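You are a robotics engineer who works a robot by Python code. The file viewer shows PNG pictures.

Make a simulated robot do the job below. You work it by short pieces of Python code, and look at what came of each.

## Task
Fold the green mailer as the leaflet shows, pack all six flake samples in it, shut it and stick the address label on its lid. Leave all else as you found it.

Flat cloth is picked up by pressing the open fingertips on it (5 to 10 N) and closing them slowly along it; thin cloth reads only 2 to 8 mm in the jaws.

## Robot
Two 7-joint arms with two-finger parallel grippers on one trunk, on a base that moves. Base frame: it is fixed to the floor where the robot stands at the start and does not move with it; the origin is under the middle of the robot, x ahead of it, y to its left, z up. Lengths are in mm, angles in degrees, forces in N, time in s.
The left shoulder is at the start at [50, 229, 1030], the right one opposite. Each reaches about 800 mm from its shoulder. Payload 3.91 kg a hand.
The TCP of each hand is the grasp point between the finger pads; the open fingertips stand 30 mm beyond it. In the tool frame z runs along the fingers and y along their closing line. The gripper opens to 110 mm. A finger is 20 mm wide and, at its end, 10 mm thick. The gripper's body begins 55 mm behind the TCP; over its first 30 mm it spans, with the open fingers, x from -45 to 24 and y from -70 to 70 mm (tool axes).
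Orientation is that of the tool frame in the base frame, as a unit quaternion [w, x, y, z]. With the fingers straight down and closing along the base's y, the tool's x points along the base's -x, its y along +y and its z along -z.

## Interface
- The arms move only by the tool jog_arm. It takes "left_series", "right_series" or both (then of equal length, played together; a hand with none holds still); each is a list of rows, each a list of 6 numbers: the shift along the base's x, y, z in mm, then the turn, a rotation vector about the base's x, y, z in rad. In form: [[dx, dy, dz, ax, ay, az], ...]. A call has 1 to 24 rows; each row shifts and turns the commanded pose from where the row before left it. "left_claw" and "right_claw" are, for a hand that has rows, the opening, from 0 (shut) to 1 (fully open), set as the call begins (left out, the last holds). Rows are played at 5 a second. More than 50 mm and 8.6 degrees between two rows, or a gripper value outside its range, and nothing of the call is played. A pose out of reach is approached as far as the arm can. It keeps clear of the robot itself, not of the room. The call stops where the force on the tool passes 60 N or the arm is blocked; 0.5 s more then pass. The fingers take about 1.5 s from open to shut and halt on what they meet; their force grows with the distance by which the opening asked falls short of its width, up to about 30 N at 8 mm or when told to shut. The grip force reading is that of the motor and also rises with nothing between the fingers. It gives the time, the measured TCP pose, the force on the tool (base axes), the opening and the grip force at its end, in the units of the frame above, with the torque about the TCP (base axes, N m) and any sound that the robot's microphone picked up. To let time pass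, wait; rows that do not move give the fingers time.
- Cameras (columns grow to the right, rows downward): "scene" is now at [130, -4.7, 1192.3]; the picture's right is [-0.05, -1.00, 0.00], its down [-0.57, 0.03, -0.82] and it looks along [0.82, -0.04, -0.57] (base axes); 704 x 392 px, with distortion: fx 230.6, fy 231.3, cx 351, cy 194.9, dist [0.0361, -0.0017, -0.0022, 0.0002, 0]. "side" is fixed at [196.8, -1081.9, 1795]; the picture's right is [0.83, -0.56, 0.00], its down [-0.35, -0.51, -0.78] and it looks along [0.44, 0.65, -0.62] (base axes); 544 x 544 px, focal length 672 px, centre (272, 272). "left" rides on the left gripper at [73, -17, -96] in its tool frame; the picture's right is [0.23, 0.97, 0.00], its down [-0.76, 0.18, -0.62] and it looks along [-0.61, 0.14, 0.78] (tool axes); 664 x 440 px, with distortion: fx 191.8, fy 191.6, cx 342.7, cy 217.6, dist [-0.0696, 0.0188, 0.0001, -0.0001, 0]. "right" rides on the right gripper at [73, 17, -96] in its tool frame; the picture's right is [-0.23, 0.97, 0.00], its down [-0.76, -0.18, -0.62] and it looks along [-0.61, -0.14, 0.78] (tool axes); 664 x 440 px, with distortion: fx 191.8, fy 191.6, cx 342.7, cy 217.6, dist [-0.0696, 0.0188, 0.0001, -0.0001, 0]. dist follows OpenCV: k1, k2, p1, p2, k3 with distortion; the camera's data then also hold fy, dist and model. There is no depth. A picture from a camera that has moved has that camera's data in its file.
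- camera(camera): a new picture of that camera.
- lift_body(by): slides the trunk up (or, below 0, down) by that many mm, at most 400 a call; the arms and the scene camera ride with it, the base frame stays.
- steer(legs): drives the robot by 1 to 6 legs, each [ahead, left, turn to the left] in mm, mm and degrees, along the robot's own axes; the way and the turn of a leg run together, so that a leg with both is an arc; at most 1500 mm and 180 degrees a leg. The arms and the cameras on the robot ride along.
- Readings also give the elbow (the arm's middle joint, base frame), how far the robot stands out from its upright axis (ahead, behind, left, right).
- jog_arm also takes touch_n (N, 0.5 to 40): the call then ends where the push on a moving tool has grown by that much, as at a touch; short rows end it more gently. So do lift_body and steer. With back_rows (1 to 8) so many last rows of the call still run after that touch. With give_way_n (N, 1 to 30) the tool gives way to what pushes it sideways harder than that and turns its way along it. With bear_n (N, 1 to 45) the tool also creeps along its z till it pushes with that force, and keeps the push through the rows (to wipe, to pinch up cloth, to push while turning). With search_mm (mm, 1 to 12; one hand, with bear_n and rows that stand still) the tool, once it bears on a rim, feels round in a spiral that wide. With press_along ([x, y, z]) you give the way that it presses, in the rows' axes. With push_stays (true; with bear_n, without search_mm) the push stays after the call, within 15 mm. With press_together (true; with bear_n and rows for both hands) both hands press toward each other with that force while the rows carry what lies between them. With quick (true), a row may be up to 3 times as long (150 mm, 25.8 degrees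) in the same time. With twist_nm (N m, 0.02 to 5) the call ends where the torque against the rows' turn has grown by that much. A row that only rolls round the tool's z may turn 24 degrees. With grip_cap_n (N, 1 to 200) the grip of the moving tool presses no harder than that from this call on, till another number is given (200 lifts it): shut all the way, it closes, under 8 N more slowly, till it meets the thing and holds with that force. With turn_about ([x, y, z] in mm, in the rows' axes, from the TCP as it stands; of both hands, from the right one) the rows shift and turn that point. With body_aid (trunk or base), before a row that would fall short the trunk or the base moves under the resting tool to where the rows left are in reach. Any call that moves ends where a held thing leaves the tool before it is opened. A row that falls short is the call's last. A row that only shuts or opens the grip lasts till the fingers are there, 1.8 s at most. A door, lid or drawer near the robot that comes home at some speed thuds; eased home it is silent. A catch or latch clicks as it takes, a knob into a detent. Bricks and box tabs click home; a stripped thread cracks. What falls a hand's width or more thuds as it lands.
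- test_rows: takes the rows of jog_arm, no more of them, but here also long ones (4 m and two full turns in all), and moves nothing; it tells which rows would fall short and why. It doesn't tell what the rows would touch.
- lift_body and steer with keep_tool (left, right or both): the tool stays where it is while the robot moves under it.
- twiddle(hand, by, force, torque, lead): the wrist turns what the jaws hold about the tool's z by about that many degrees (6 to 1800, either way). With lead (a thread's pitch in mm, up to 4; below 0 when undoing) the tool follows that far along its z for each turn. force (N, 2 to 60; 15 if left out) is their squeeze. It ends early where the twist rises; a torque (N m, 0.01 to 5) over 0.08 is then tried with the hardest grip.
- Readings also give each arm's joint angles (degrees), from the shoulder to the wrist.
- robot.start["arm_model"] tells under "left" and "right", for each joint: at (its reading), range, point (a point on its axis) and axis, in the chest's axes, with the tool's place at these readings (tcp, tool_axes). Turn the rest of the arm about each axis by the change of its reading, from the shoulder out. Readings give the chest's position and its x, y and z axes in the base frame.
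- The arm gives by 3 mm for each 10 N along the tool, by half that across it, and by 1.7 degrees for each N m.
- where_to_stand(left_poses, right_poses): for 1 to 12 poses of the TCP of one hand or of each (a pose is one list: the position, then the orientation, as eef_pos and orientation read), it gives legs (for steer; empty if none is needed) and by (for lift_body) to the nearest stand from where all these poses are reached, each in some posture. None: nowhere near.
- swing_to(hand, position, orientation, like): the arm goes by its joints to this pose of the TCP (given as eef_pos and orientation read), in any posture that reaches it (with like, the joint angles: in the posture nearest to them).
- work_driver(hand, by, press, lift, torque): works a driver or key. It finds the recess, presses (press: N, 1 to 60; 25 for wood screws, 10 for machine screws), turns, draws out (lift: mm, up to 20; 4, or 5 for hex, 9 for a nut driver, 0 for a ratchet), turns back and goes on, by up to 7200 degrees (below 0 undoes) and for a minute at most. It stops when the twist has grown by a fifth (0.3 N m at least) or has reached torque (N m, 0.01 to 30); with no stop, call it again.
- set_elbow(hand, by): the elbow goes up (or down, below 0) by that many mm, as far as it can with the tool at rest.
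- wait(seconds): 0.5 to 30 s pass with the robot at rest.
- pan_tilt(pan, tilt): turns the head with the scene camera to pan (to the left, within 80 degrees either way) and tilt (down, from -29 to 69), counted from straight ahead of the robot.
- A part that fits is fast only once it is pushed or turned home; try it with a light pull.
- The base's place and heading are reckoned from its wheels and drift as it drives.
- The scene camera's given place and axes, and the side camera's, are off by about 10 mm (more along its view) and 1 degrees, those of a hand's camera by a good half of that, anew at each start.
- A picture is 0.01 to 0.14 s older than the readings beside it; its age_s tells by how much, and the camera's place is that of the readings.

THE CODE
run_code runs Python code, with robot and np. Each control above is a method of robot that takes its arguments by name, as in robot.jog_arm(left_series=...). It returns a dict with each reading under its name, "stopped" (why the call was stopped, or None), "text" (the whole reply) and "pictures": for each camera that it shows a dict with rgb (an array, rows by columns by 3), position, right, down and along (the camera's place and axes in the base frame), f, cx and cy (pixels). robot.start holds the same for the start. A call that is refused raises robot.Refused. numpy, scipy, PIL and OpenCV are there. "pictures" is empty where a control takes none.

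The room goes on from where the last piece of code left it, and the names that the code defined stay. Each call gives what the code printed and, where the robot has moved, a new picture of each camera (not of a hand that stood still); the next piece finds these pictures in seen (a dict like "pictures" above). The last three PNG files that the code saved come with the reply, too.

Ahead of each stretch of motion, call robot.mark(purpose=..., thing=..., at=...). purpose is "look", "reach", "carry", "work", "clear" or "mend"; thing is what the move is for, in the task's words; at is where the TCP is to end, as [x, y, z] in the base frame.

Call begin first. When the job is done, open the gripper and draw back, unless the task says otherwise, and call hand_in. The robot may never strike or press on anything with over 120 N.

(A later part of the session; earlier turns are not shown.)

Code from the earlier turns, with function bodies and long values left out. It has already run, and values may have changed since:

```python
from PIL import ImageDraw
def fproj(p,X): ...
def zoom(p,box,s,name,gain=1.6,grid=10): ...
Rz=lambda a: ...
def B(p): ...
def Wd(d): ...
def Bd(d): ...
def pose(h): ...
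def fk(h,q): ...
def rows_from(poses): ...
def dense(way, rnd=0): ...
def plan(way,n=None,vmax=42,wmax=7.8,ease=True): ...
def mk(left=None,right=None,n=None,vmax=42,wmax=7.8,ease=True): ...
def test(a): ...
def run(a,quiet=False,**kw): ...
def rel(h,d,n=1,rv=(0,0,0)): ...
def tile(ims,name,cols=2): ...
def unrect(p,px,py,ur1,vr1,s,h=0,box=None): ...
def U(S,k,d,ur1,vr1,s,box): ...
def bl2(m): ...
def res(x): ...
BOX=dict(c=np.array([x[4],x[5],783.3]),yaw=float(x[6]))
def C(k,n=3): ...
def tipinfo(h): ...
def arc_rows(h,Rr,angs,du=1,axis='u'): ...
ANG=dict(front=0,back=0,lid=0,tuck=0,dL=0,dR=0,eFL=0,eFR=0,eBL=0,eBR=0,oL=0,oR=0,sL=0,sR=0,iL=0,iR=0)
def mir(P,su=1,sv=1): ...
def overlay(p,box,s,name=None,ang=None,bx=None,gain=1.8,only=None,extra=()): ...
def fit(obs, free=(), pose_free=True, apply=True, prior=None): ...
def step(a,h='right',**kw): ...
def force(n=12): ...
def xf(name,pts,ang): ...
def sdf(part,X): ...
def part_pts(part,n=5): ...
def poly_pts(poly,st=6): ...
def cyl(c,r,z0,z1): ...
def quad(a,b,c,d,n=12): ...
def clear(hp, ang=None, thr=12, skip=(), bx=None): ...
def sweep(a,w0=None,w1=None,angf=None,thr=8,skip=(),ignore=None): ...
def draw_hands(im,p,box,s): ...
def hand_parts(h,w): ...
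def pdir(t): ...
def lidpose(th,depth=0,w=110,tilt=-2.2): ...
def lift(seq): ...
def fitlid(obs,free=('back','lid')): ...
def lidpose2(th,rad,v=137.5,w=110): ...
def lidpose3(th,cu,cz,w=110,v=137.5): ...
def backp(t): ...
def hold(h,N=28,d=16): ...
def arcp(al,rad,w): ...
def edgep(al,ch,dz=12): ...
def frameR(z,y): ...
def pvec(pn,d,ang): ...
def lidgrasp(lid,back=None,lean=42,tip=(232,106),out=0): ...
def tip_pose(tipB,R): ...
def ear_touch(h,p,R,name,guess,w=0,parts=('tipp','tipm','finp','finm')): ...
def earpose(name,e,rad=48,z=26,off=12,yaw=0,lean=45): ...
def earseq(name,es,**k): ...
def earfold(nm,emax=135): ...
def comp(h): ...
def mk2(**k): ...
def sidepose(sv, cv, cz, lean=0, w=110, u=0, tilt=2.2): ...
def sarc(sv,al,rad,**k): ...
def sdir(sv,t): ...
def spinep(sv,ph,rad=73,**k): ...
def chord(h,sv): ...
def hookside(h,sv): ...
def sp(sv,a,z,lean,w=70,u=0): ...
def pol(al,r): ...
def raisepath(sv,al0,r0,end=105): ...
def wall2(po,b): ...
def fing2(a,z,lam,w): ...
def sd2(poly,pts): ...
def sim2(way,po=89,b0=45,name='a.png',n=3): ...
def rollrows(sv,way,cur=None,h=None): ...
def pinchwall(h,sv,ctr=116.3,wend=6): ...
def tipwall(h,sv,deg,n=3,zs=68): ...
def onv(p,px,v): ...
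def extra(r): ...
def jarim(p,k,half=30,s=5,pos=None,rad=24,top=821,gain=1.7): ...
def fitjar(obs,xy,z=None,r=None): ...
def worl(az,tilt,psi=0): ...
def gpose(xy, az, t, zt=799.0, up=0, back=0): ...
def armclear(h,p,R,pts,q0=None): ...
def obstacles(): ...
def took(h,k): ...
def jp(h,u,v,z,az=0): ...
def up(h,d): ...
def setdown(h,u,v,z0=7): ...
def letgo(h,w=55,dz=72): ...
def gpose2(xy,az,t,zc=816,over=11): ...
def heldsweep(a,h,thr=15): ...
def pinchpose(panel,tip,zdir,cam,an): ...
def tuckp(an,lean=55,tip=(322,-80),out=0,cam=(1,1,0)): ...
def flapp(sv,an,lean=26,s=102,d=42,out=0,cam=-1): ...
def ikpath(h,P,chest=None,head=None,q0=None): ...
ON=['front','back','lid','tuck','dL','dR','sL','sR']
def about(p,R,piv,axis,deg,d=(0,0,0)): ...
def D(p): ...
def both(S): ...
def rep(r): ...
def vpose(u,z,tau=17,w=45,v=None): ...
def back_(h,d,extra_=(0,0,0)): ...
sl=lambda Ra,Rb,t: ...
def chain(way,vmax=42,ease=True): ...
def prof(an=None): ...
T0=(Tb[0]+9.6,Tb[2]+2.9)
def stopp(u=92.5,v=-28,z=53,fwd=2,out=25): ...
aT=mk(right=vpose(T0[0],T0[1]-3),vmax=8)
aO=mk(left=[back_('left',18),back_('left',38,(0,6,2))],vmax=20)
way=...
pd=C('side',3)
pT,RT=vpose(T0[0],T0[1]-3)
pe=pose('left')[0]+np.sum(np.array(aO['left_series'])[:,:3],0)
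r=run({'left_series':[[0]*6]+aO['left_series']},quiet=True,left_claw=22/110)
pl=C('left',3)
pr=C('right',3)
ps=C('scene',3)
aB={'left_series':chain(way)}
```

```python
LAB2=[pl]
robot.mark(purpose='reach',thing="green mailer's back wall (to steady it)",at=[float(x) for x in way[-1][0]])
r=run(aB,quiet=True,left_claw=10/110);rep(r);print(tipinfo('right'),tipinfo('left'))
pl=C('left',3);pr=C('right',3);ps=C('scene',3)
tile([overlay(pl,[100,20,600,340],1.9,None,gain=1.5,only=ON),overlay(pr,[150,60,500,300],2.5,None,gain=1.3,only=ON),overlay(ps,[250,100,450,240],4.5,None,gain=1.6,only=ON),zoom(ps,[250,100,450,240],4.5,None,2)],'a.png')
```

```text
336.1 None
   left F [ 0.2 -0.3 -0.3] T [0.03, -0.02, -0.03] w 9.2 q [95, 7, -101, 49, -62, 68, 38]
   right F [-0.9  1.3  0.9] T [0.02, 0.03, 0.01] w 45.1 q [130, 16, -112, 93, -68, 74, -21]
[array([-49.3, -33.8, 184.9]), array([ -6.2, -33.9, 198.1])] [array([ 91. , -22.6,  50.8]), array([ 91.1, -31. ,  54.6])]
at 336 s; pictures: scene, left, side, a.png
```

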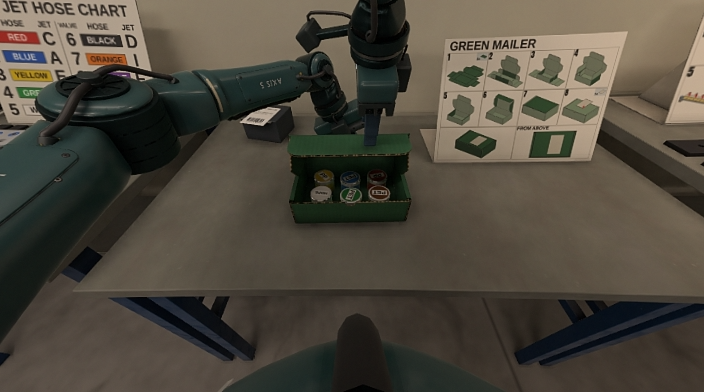

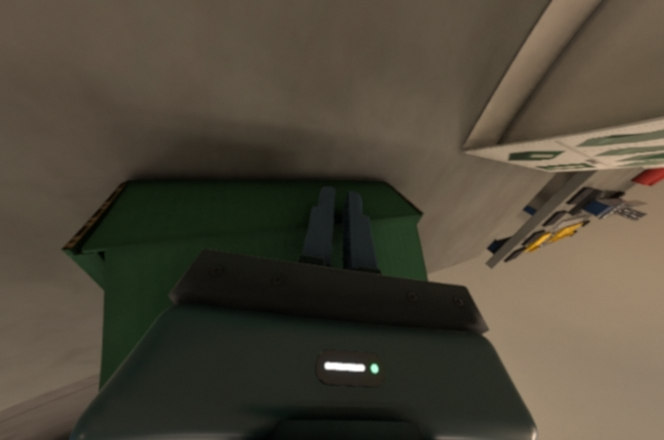

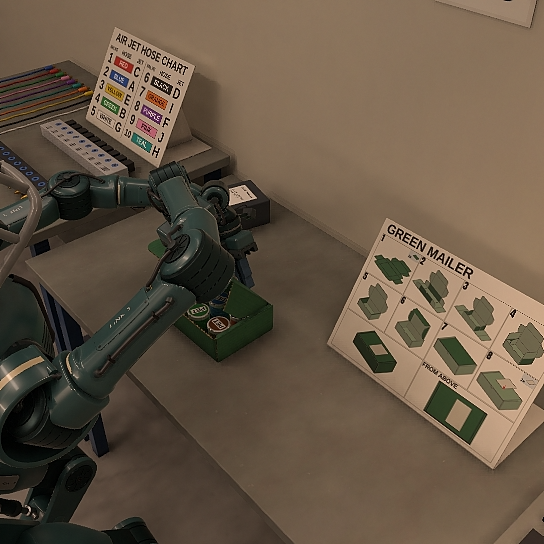

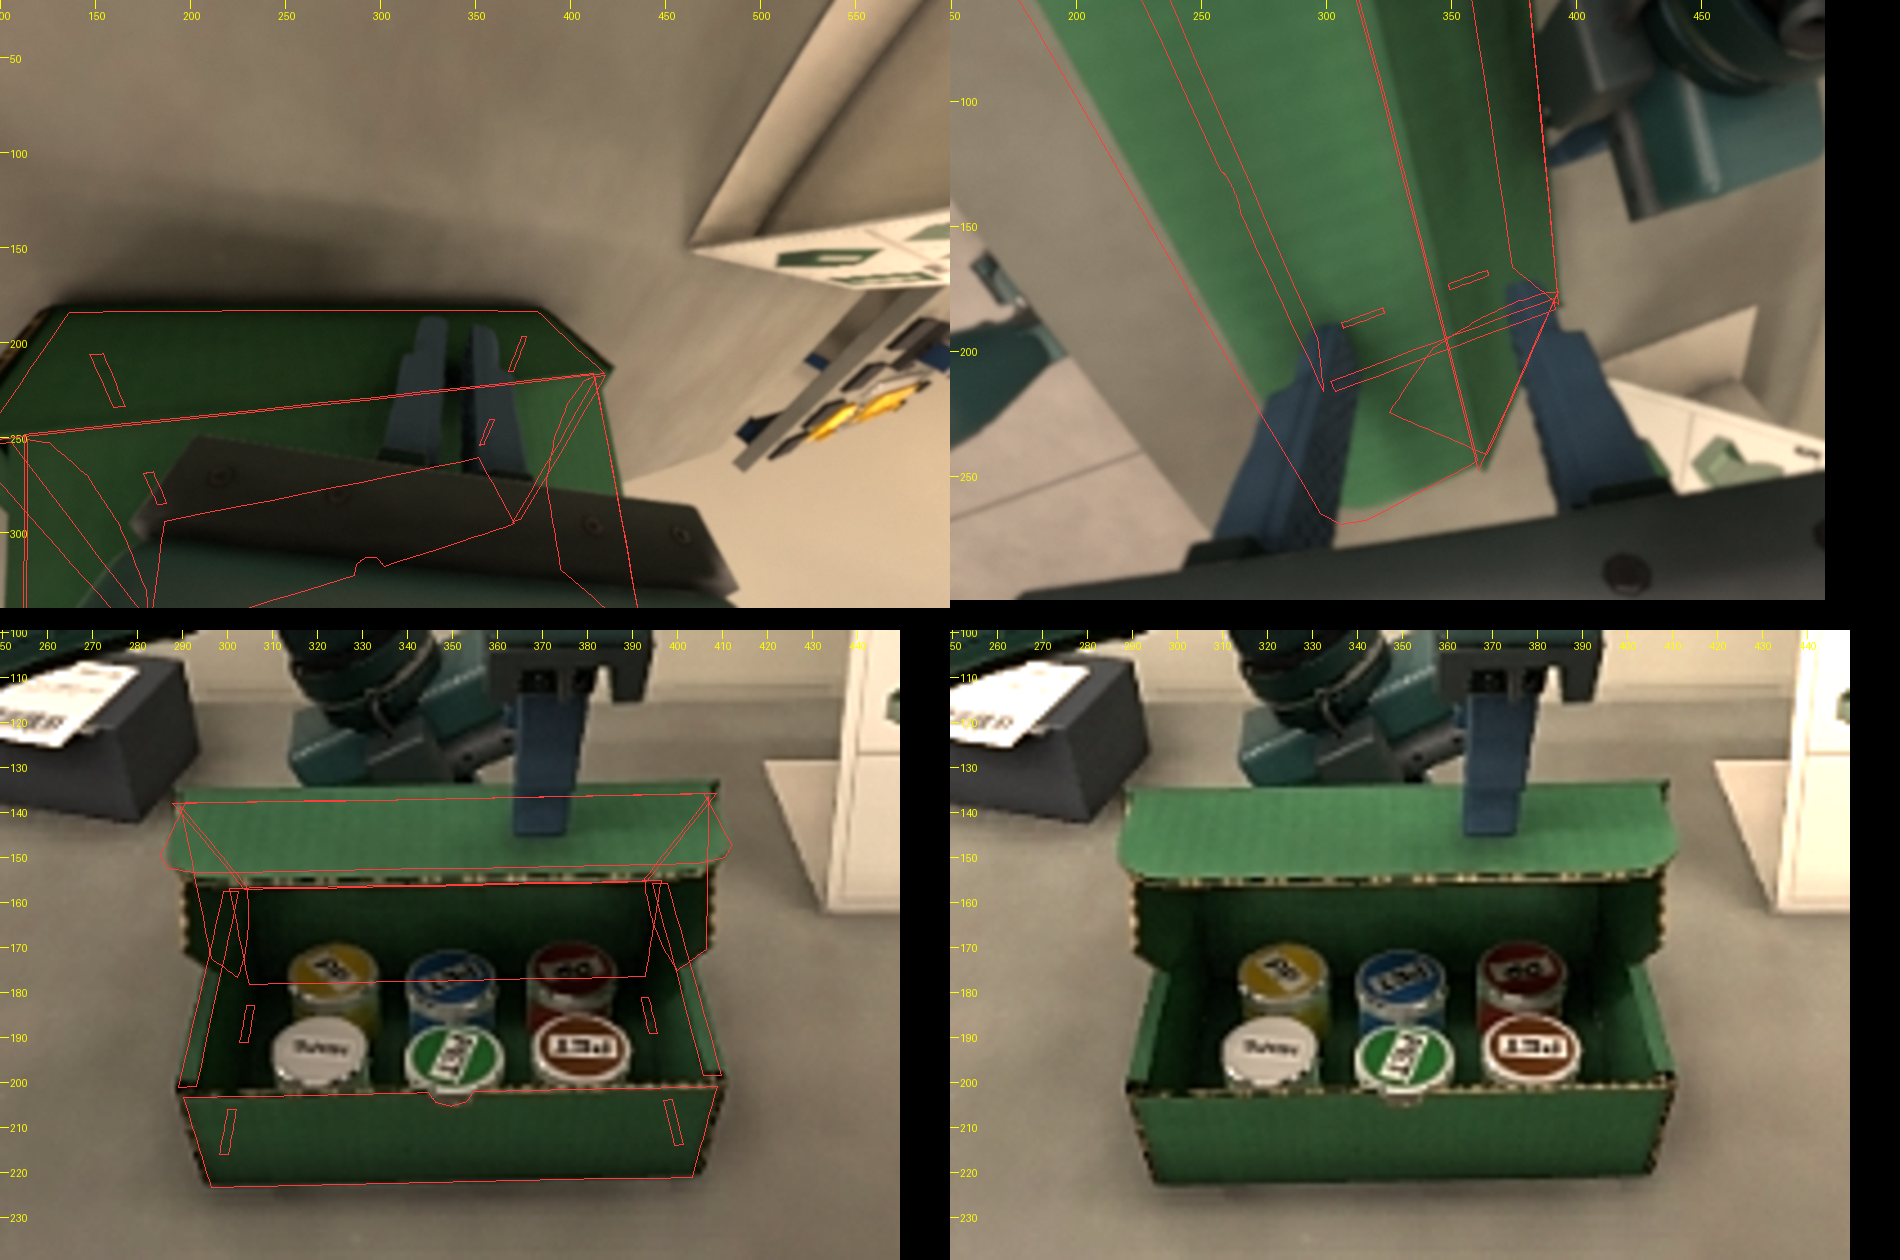

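```python
HH=np.array([76.7,67.8])
def Tpt(phi,beta,l=29,off=2.4):
    ph=np.radians(phi);a=np.radians(phi-beta)
    Kp=HH+148.7*np.array([-np.cos(ph),np.sin(ph)]);t=np.array([-np.cos(a),np.sin(a)]);n=np.array([np.sin(a),np.cos(a)])
    return Kp+l*t+off*n,Kp,Kp+63.5*t
for ph,be in[(49,43),(48.5,52),(47,60),(44,70),(39,82),(33,93),(27,102),(21,102),(15,102)]:
    T_,K_,tp=Tpt(ph,be);L_=T_+45*np.array([np.cos(np.radians(17)),np.sin(np.radians(17))])
    gap=(L_-HH)@np.array([np.sin(np.radians(ph)),np.cos(np.radians(ph))])-2.4
    print(ph,be,'T',T_.round(1),'K',K_.round(1),'tip',tp.round(1),'Lgap',round(gap,1))
print(prof())
```

```text
49 43 T [-49.4 185.4] K [-20.9 180. ] tip [-84.  186.7] Lgap 20.7
48.5 52 T [-50.9 179.8] K [-21.8 179.2] tip [-85.2 175.3] Lgap 17.2
47 60 T [-53.5 172.4] K [-24.7 176.6] tip [-86.6 162.3] Lgap 14.1
44 70 T [-57.4 160.5] K [-30.3 171.1] tip [-87.3 143.3] Lgap 10.5
39 82 T [-61.7 143.4] K [-38.9 161.4] tip [-85.3 118.1] Lgap 6.5
33 93 T [-64.6 124.9] K [-48.  148.8] tip [-79.8  93.8] Lgap 3.0
27 102 T [-65.6 107.9] K [-55.8 135.3] tip [-72.2  74. ] Lgap -0.0
21 102 T [-69.   92.8] K [-62.1 121.1] tip [-72.1  58.4] Lgap -3.6
15 102 T [-70.8  77.5] K [-66.9 106.3] tip [-70.3  42.9] Lgap -7.4
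(array([[ 76.7,  67.8],
       [-21.6, 179.3]]), array([-84.4, 188.8]))
at 336 s; pictures: none, as the robot has not moved
```

```python
seq=[(48.5,52),(47,60),(44,70),(39,82)]
wp=[vpose(*Tpt(a_,b_)[0]) for a_,b_ in seq]
a=mk(right=wp,vmax=8)
test(a)
robot.mark(purpose='work',thing="green mailer's tuck and lid",at=[float(x) for x in wp[-1][0]])
r=run(a,quiet=True);rep(r);print(tipinfo('right'),tipinfo('left'))
ANG['lid']=90-39-0.5;ANG['tuck']=82
def look3():
    global pl,pr,ps,pd
    pl=C('left',3);pr=C('right',3);ps=C('scene',3)
    tile([overlay(pr,[180,40,480,300],2.8,None,gain=1.4,only=ON),zoom(pr,[180,40,480,300],2.8,None,1.5),overlay(ps,[265,115,435,235],5,None,gain=1.8,only=ON),zoom(ps,[265,115,435,235],5,None,2.2)],'a.png')
look3()
```

```text
8 rows: every row is in reach
338.0 None
   left F [1.6 0.7 0. ] T [-0.0, -0.03, -0.03] w 9.2 q [95, 7, -101, 48, -62, 68, 38]
   right F [-4.5 -0.6  4.6] T [-0.04, 0.18, 0.01] w 45.4 q [128, 17, -114, 99, -72, 70, -16]
[array([-65. , -33.7, 145. ]), array([-21.6, -33.6, 158.3])] [array([ 92.5, -22.5,  51. ]), array([ 92.6, -30.9,  54.9])]
at 338 s; pictures: scene, right, side, a.png
```

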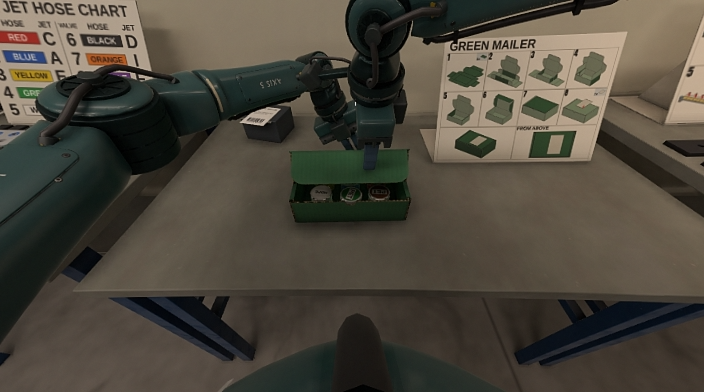

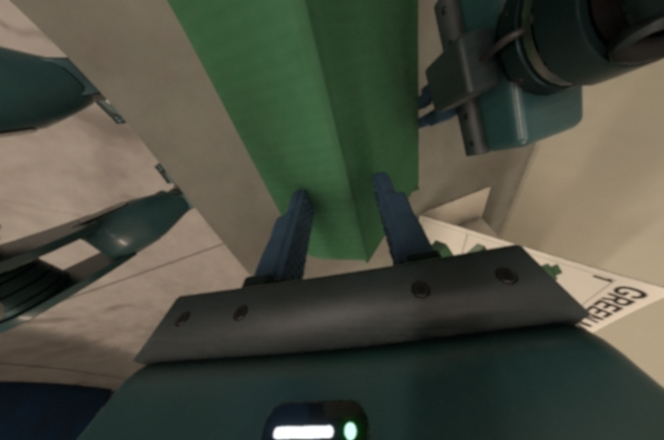

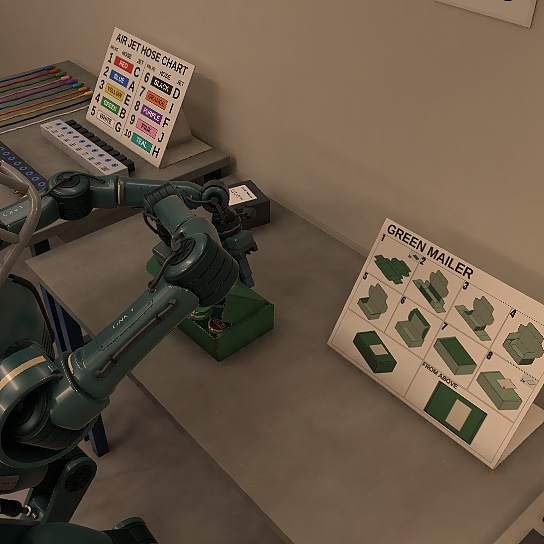

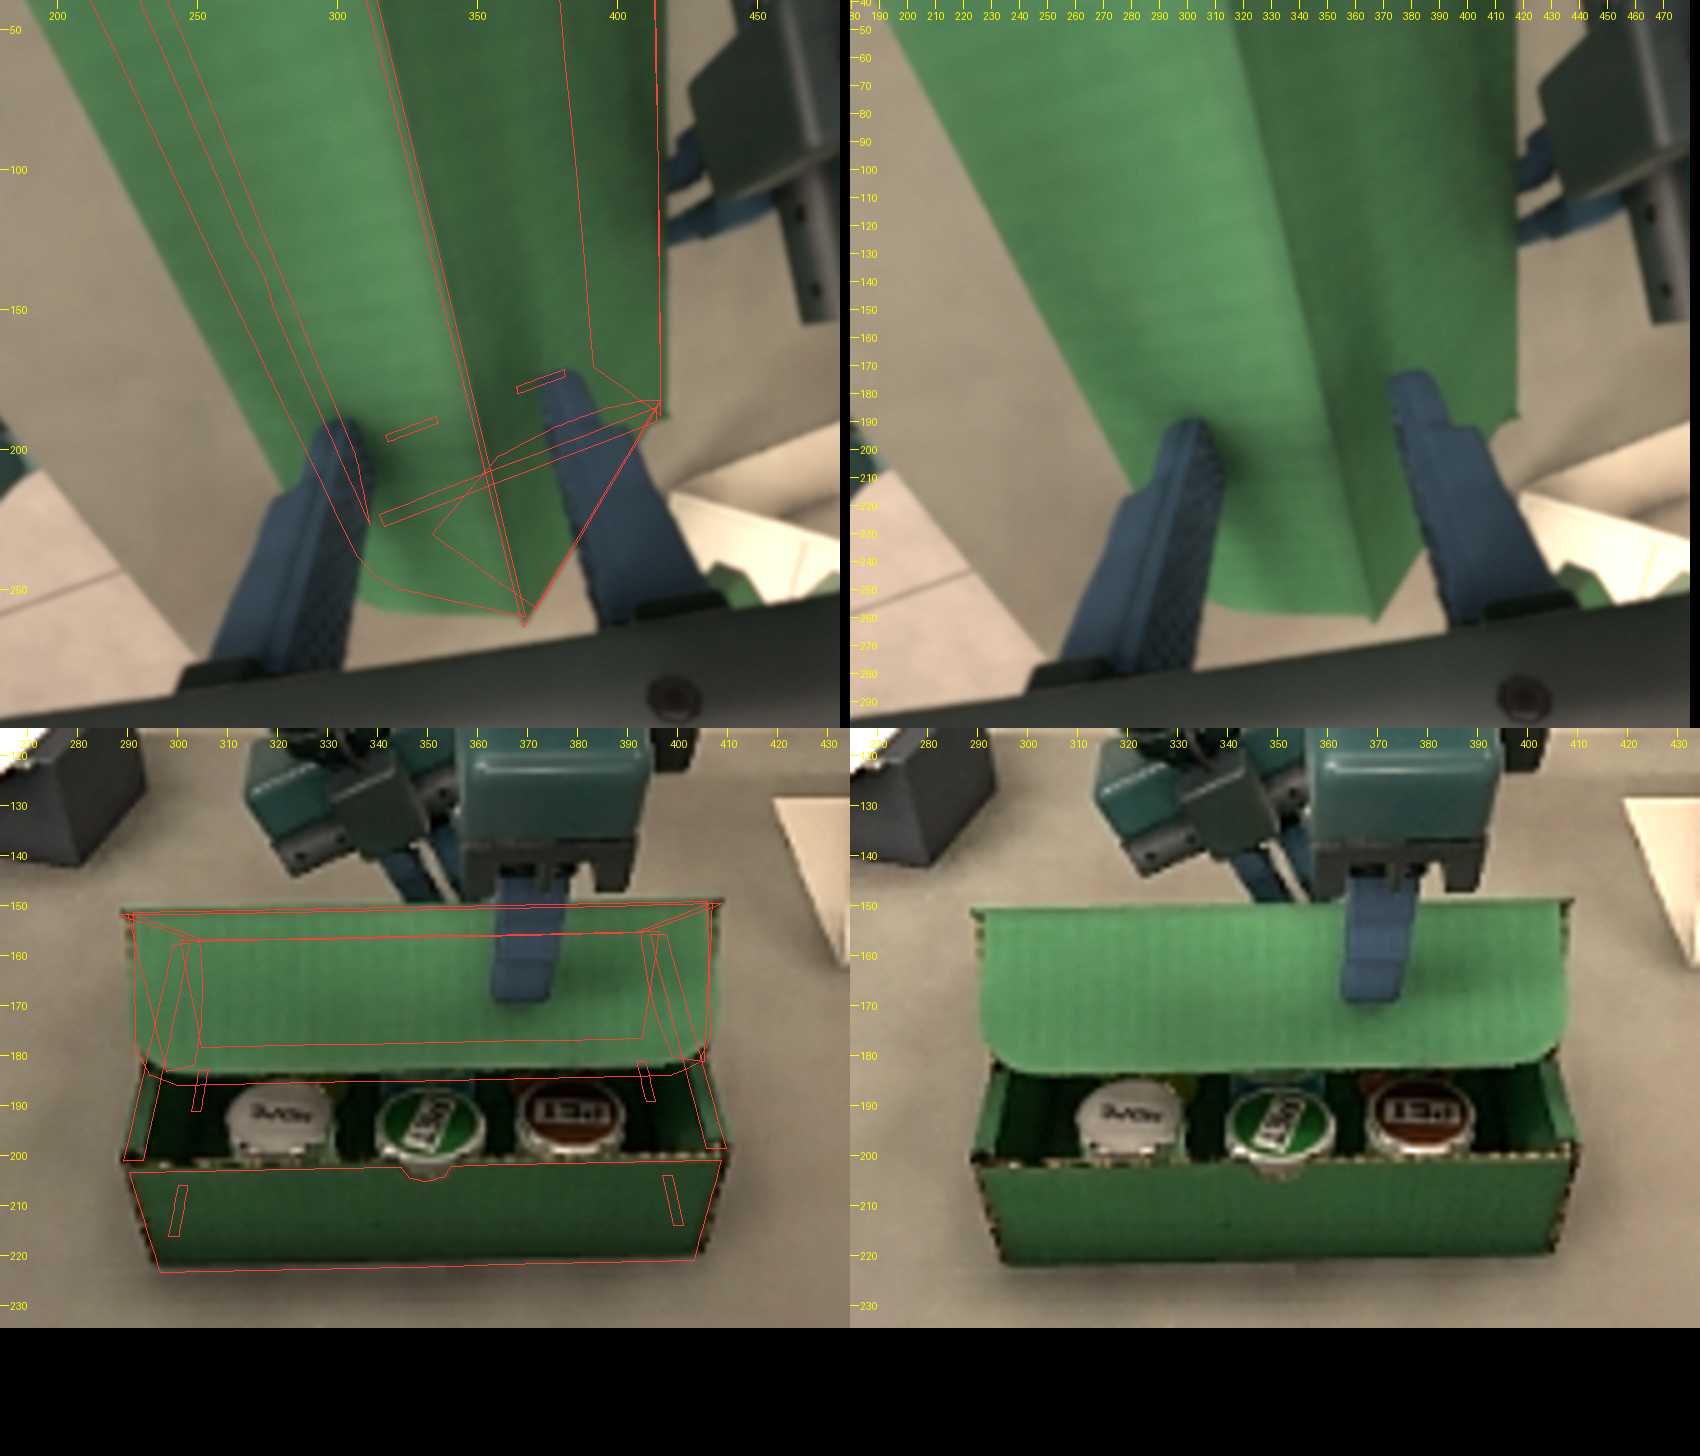

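```python
pd=C('side',3)
tile([zoom(pl,[40,150,460,400],2.2,None,2.5),zoom(pr,[100,0,460,300],2.5,None,1.5),zoom(pd,[130,230,300,380],5,None,2.2)],'a.png')
```

```text
at 338 s; pictures: a.png
```

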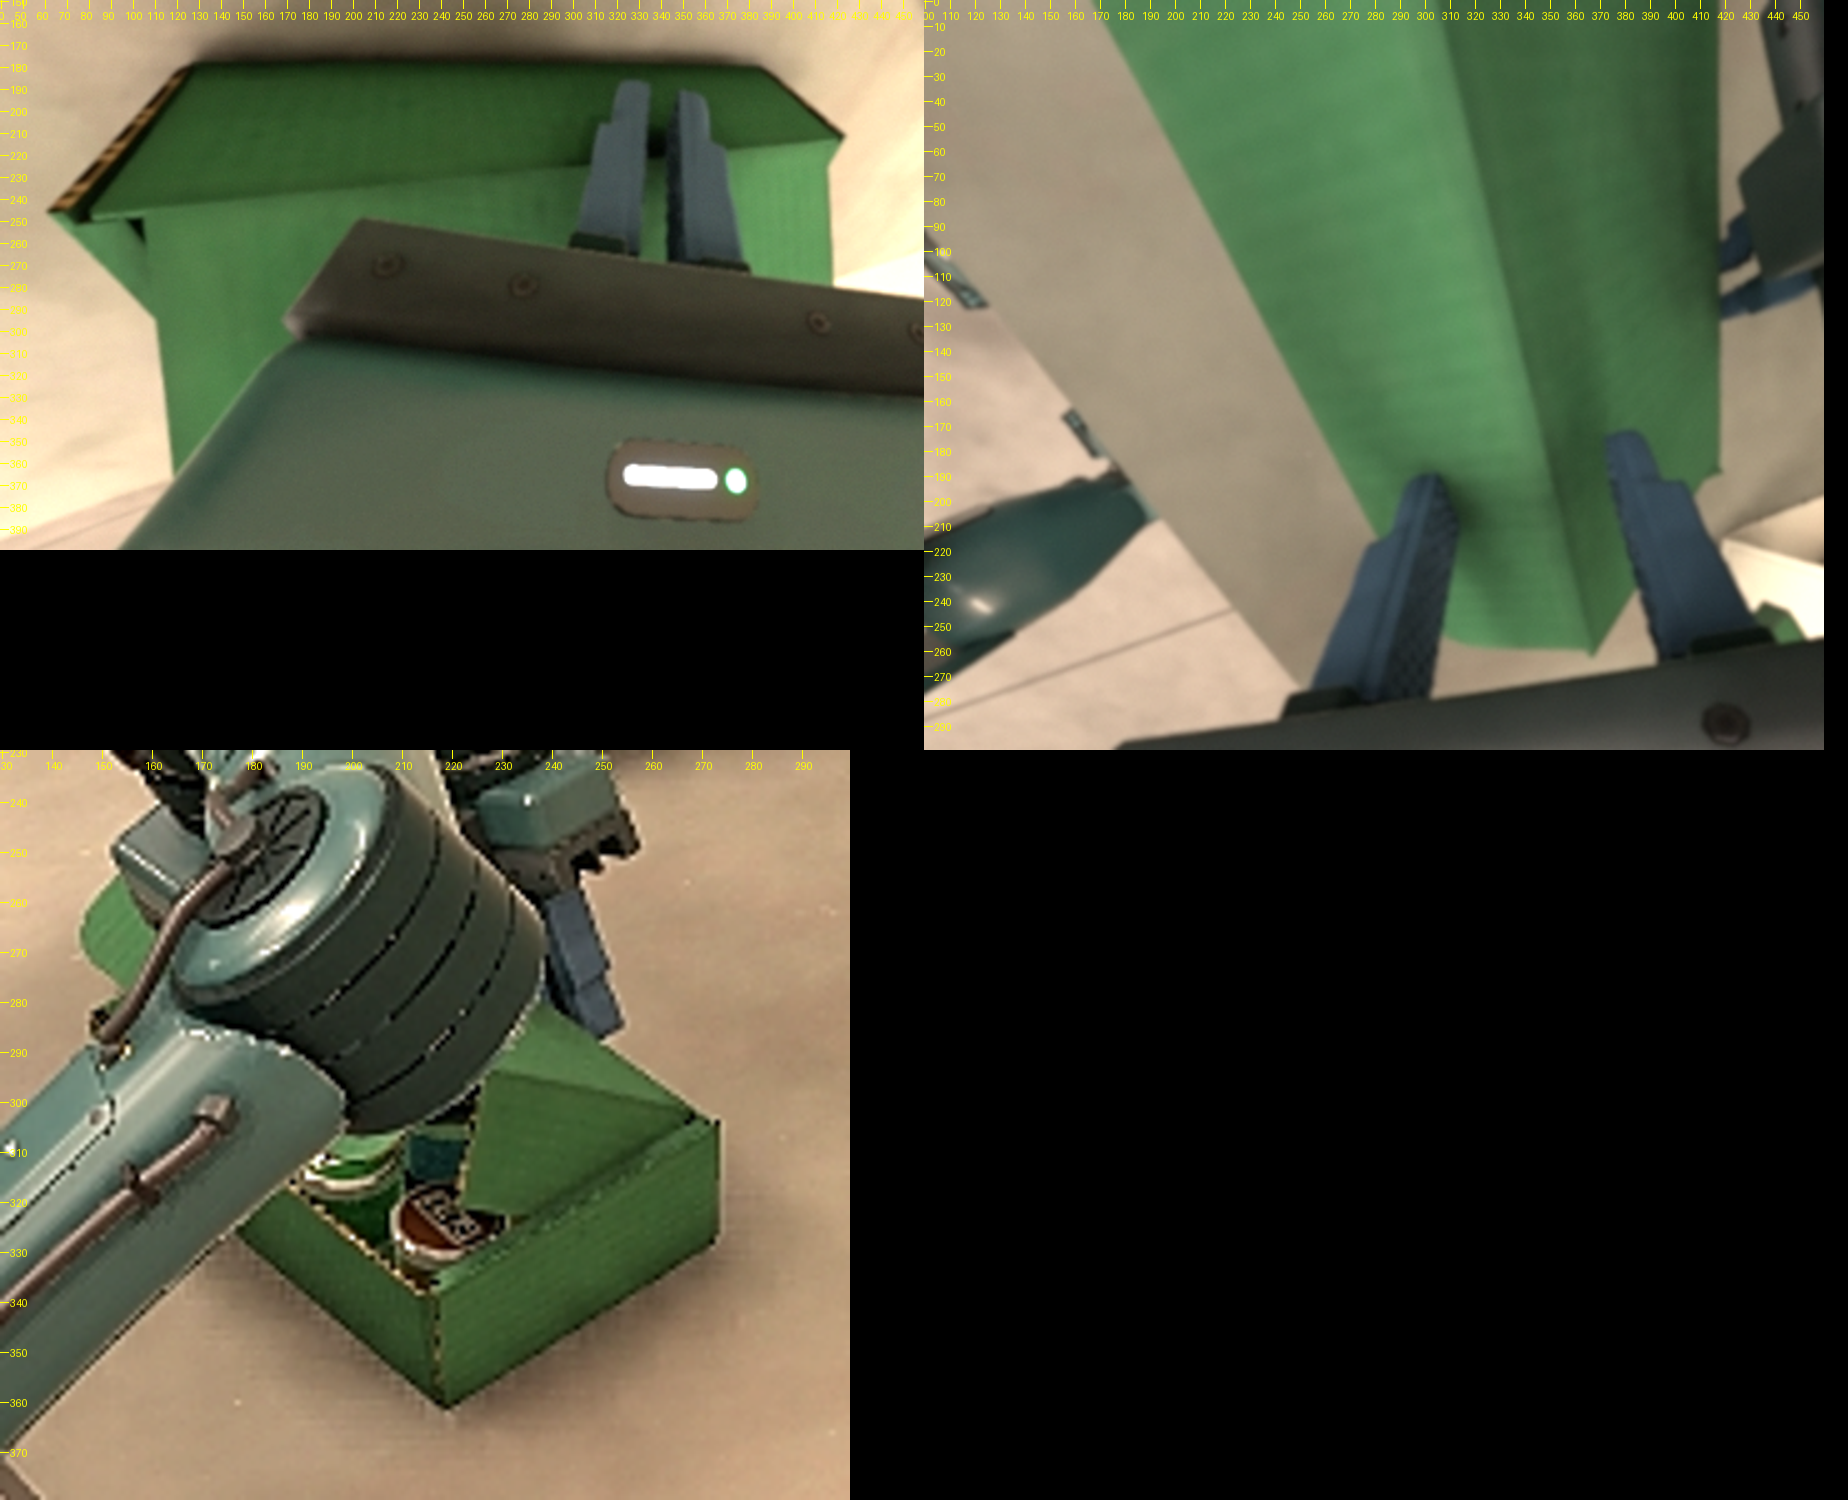

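```python
from scipy.ndimage import gaussian_filter,map_coordinates
def chan(p,kind):
    im=p['rgb'].astype(float)
    if kind=='g': return (im[...,1]-0.5*(im[...,0]+im[...,2]))/(im.sum(2)/3+10)
    if kind=='gr': return (im[...,1]-im[...,0])/(im.sum(2)/3+10)
    return im[...,1]
def edgepts(p,pn,line,kind,sgn=0,n=10,rad=8,an=None):
    an={**ANG,**(an or {})};X=xf(pn,line,an);Xs=np.linspace(X[0],X[1],n);Xw=BOX['c']+Rz(BOX['yaw']).apply(Xs)
    uv=fproj(p,Xw);uv2=fproj(p,Xw+Rz(BOX['yaw']).apply((X[1]-X[0])/100));I=gaussian_filter(chan(p,kind),0.7);out=[]
    for q,q2 in zip(uv,uv2):
        t=(q2-q)/np.linalg.norm(q2-q);nn=np.array([-t[1],t[0]]);s=np.arange(-rad,rad+.01,.25)
        if not(8<q[0]<I.shape[1]-8 and 8<q[1]<I.shape[0]-8): continue
        v=np.mean([map_coordinates(I,[(q[1]+s*nn[1]+k*t[1]),(q[0]+s*nn[0]+k*t[0])],order=1) for k in(-2,-1,0,1,2)],0)
        g=np.gradient(gaussian_filter(v,2));g=abs(g) if sgn==0 else g*sgn;i=np.argmax(g[2:-2])+2;out.append(q+s[i]*nn)
    return [(p,pn,line,q) for q in out]
def drawobs(p,obs,box,s,gain=1.8):
    im=overlay(p,box,s,None,gain=gain,only=ON);d=ImageDraw.Draw(im)
    for pp,pn,l_,q in obs:
        if pp is p: x,y=(np.array(q)+.5-box[:2])*s;d.ellipse([x-2,y-2,x+2,y+2],fill='cyan')
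    return im
def measure(an=None,radt=10,tipR=True):
    obs=[]
    if tipR: obs+=edgepts(pr,'tuck',((358.5,30,-2.6),(358.5,-45,-2.6)),'gr',rad=radt,n=7,an=an)
    obs+=edgepts(pr,'lid',((295,10,-2.6),(295,-90,-2.6)),'l',rad=6,n=7,an=an)
    obs+=edgepts(pr,'back',((146.3,90,-2.6),(146.3,10,-2.6)),'gr',rad=6,n=5,an=an)
    obs+=edgepts(ps,'tuck',((358.5,80,-2.0),(358.5,-80,-2.0)),'l',rad=4,n=9,an=an)
    obs+=edgepts(ps,'front',((-77.3,110,-2.6),(-77.3,-110,-2.6)),'gr',rad=4,n=7,an=an)
    obs+=edgepts(pl,'back',((77.3,100,-2.6),(77.3,-100,-2.6)),'gr',rad=6,n=7,an=an)
    return obs
obs=measure({'tuck':73},radt=10)
fit(obs,('lid','tuck'))
print(prof(), 'phi',90-ANG['lid']-0.5)
tile([drawobs(pr,obs,np.array([150,0,460,300]),2.8,1.4),drawobs(ps,obs,np.array([265,115,435,235]),5),drawobs(pl,obs,np.array([40,150,460,400]),2.2,2.5)],'a.png')
```

```text
shift [ 2.7 -0.1] dyaw -0.47 {'lid': 51.8, 'tuck': 68.1} res [-0.2 -0.2 -0.2 -0.3 -0.3 -0.3 -0.3  1.2  1.1  0.9  0.5  1.1  0.7  0.4
  1.6  1.5  1.6 -1.  -1.  -1.1 -0.9 -1.5 -1.3 -1.3 -1.2 -1.2 -1.2 -1.3
 -0.9 -1.3 -1.4 -1.5 -1.8  0.2 -0.1  0.1 -0.3 -0.5 -0.8 -0.6]
(array([[ 76.7,  67.8],
       [-41. , 158.7]]), array([-95.8, 126.6])) phi 37.69488692583141
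at 338 s; pictures: a.png
```

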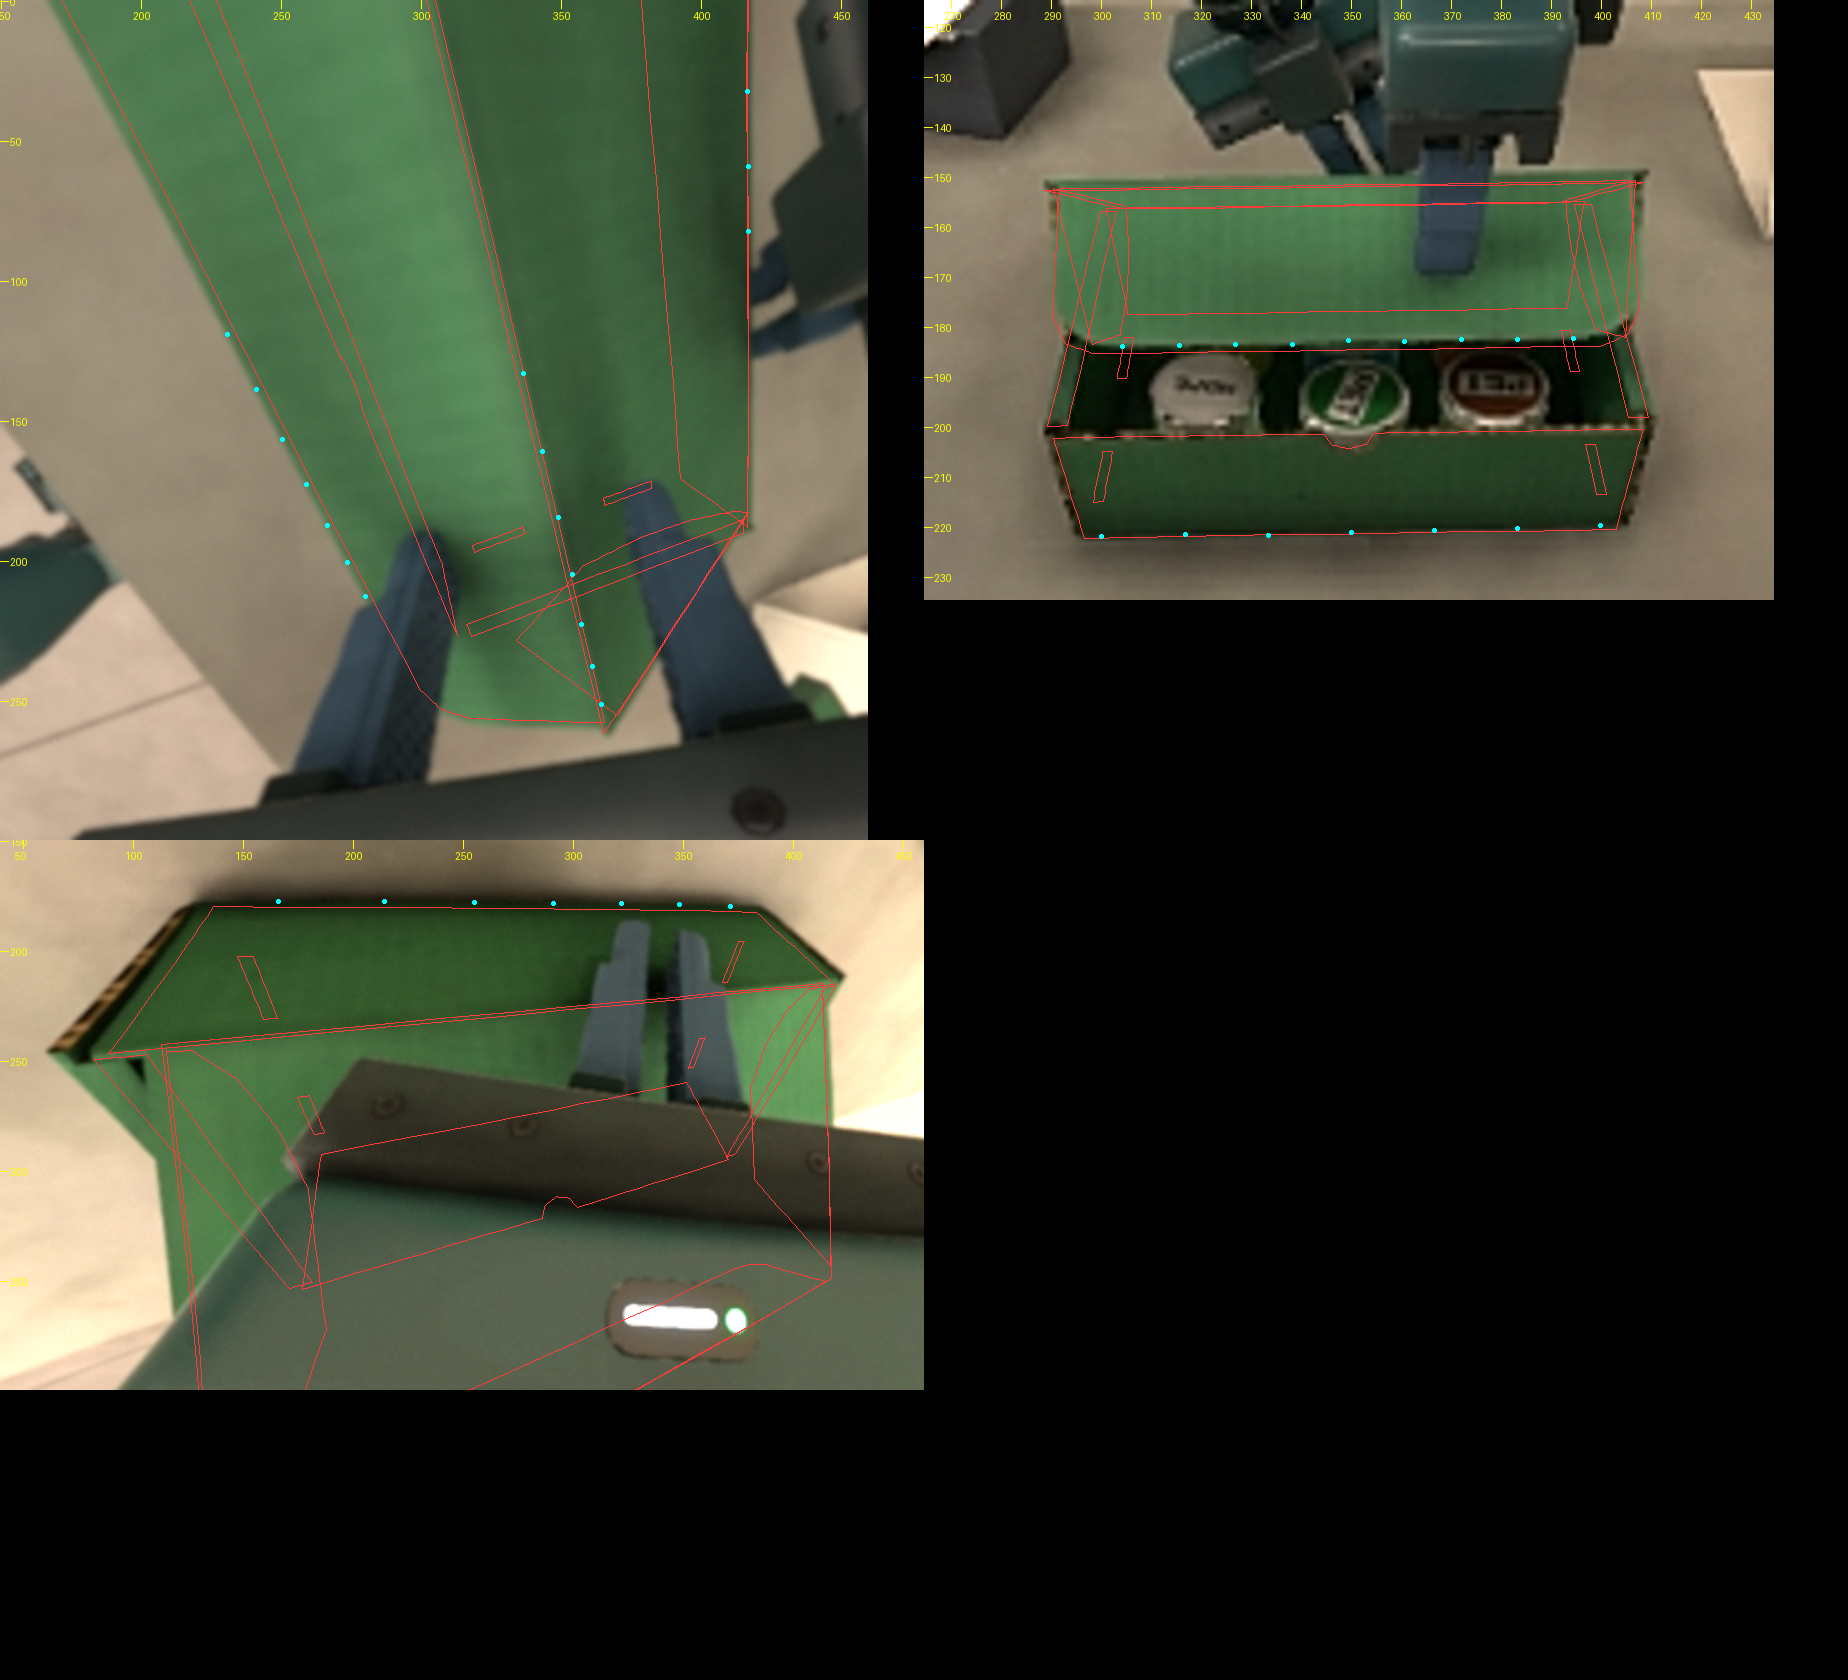

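```python
VT=float(np.round(tipinfo('right')[0][1],1));print(tipinfo('right'),tipinfo('left'))
def Tx(ph,be,ex=0,l=30):
    T_=Tpt(ph,be,l,1.7)[0];d=(HH-T_)/np.linalg.norm(HH-T_);return T_+ex*d
seq=[(36.5,80,.5),(34,90,1),(30.5,101,1.5)]
wp=[vpose(*Tx(*s_)) for s_ in seq];print([Tx(*s_).round(1) for s_ in seq])
a=mk(right=wp,vmax=7)
robot.mark(purpose='work',thing="green mailer's tuck and lid",at=[float(x) for x in wp[-1][0]])
r=run(a,quiet=True);rep(r);print(tipinfo('right'),tipinfo('left'))
ANG['lid']=90-30.5-0.5;ANG['tuck']=98
look3()
```

```text
[array([-67.5, -34.2, 145. ]), array([-24. , -33.7, 158.3])] [array([ 90. , -21.7,  51. ]), array([ 90.1, -30.1,  54.9])]
[array([-65.3, 136.6]), array([-63.8, 126.6]), array([-61.6, 115.1])]
339.5 None
   left F [ 3.8 -0.7 -1.1] T [-0.02, -0.02, -0.03] w 9.2 q [95, 7, -101, 48, -62, 68, 38]
   right F [-5.2  1.5  3.6] T [0.04, 0.24, 0.03] w 45.8 q [125, 16, -116, 100, -75, 67, -14]
[array([-61.5, -35.3, 114.6]), array([-17.5, -35.2, 127.4])] [array([ 90.8, -21.8,  50.2]), array([ 90.9, -30.2,  54.1])]
at 340 s; pictures: scene, right, side, a.png
```

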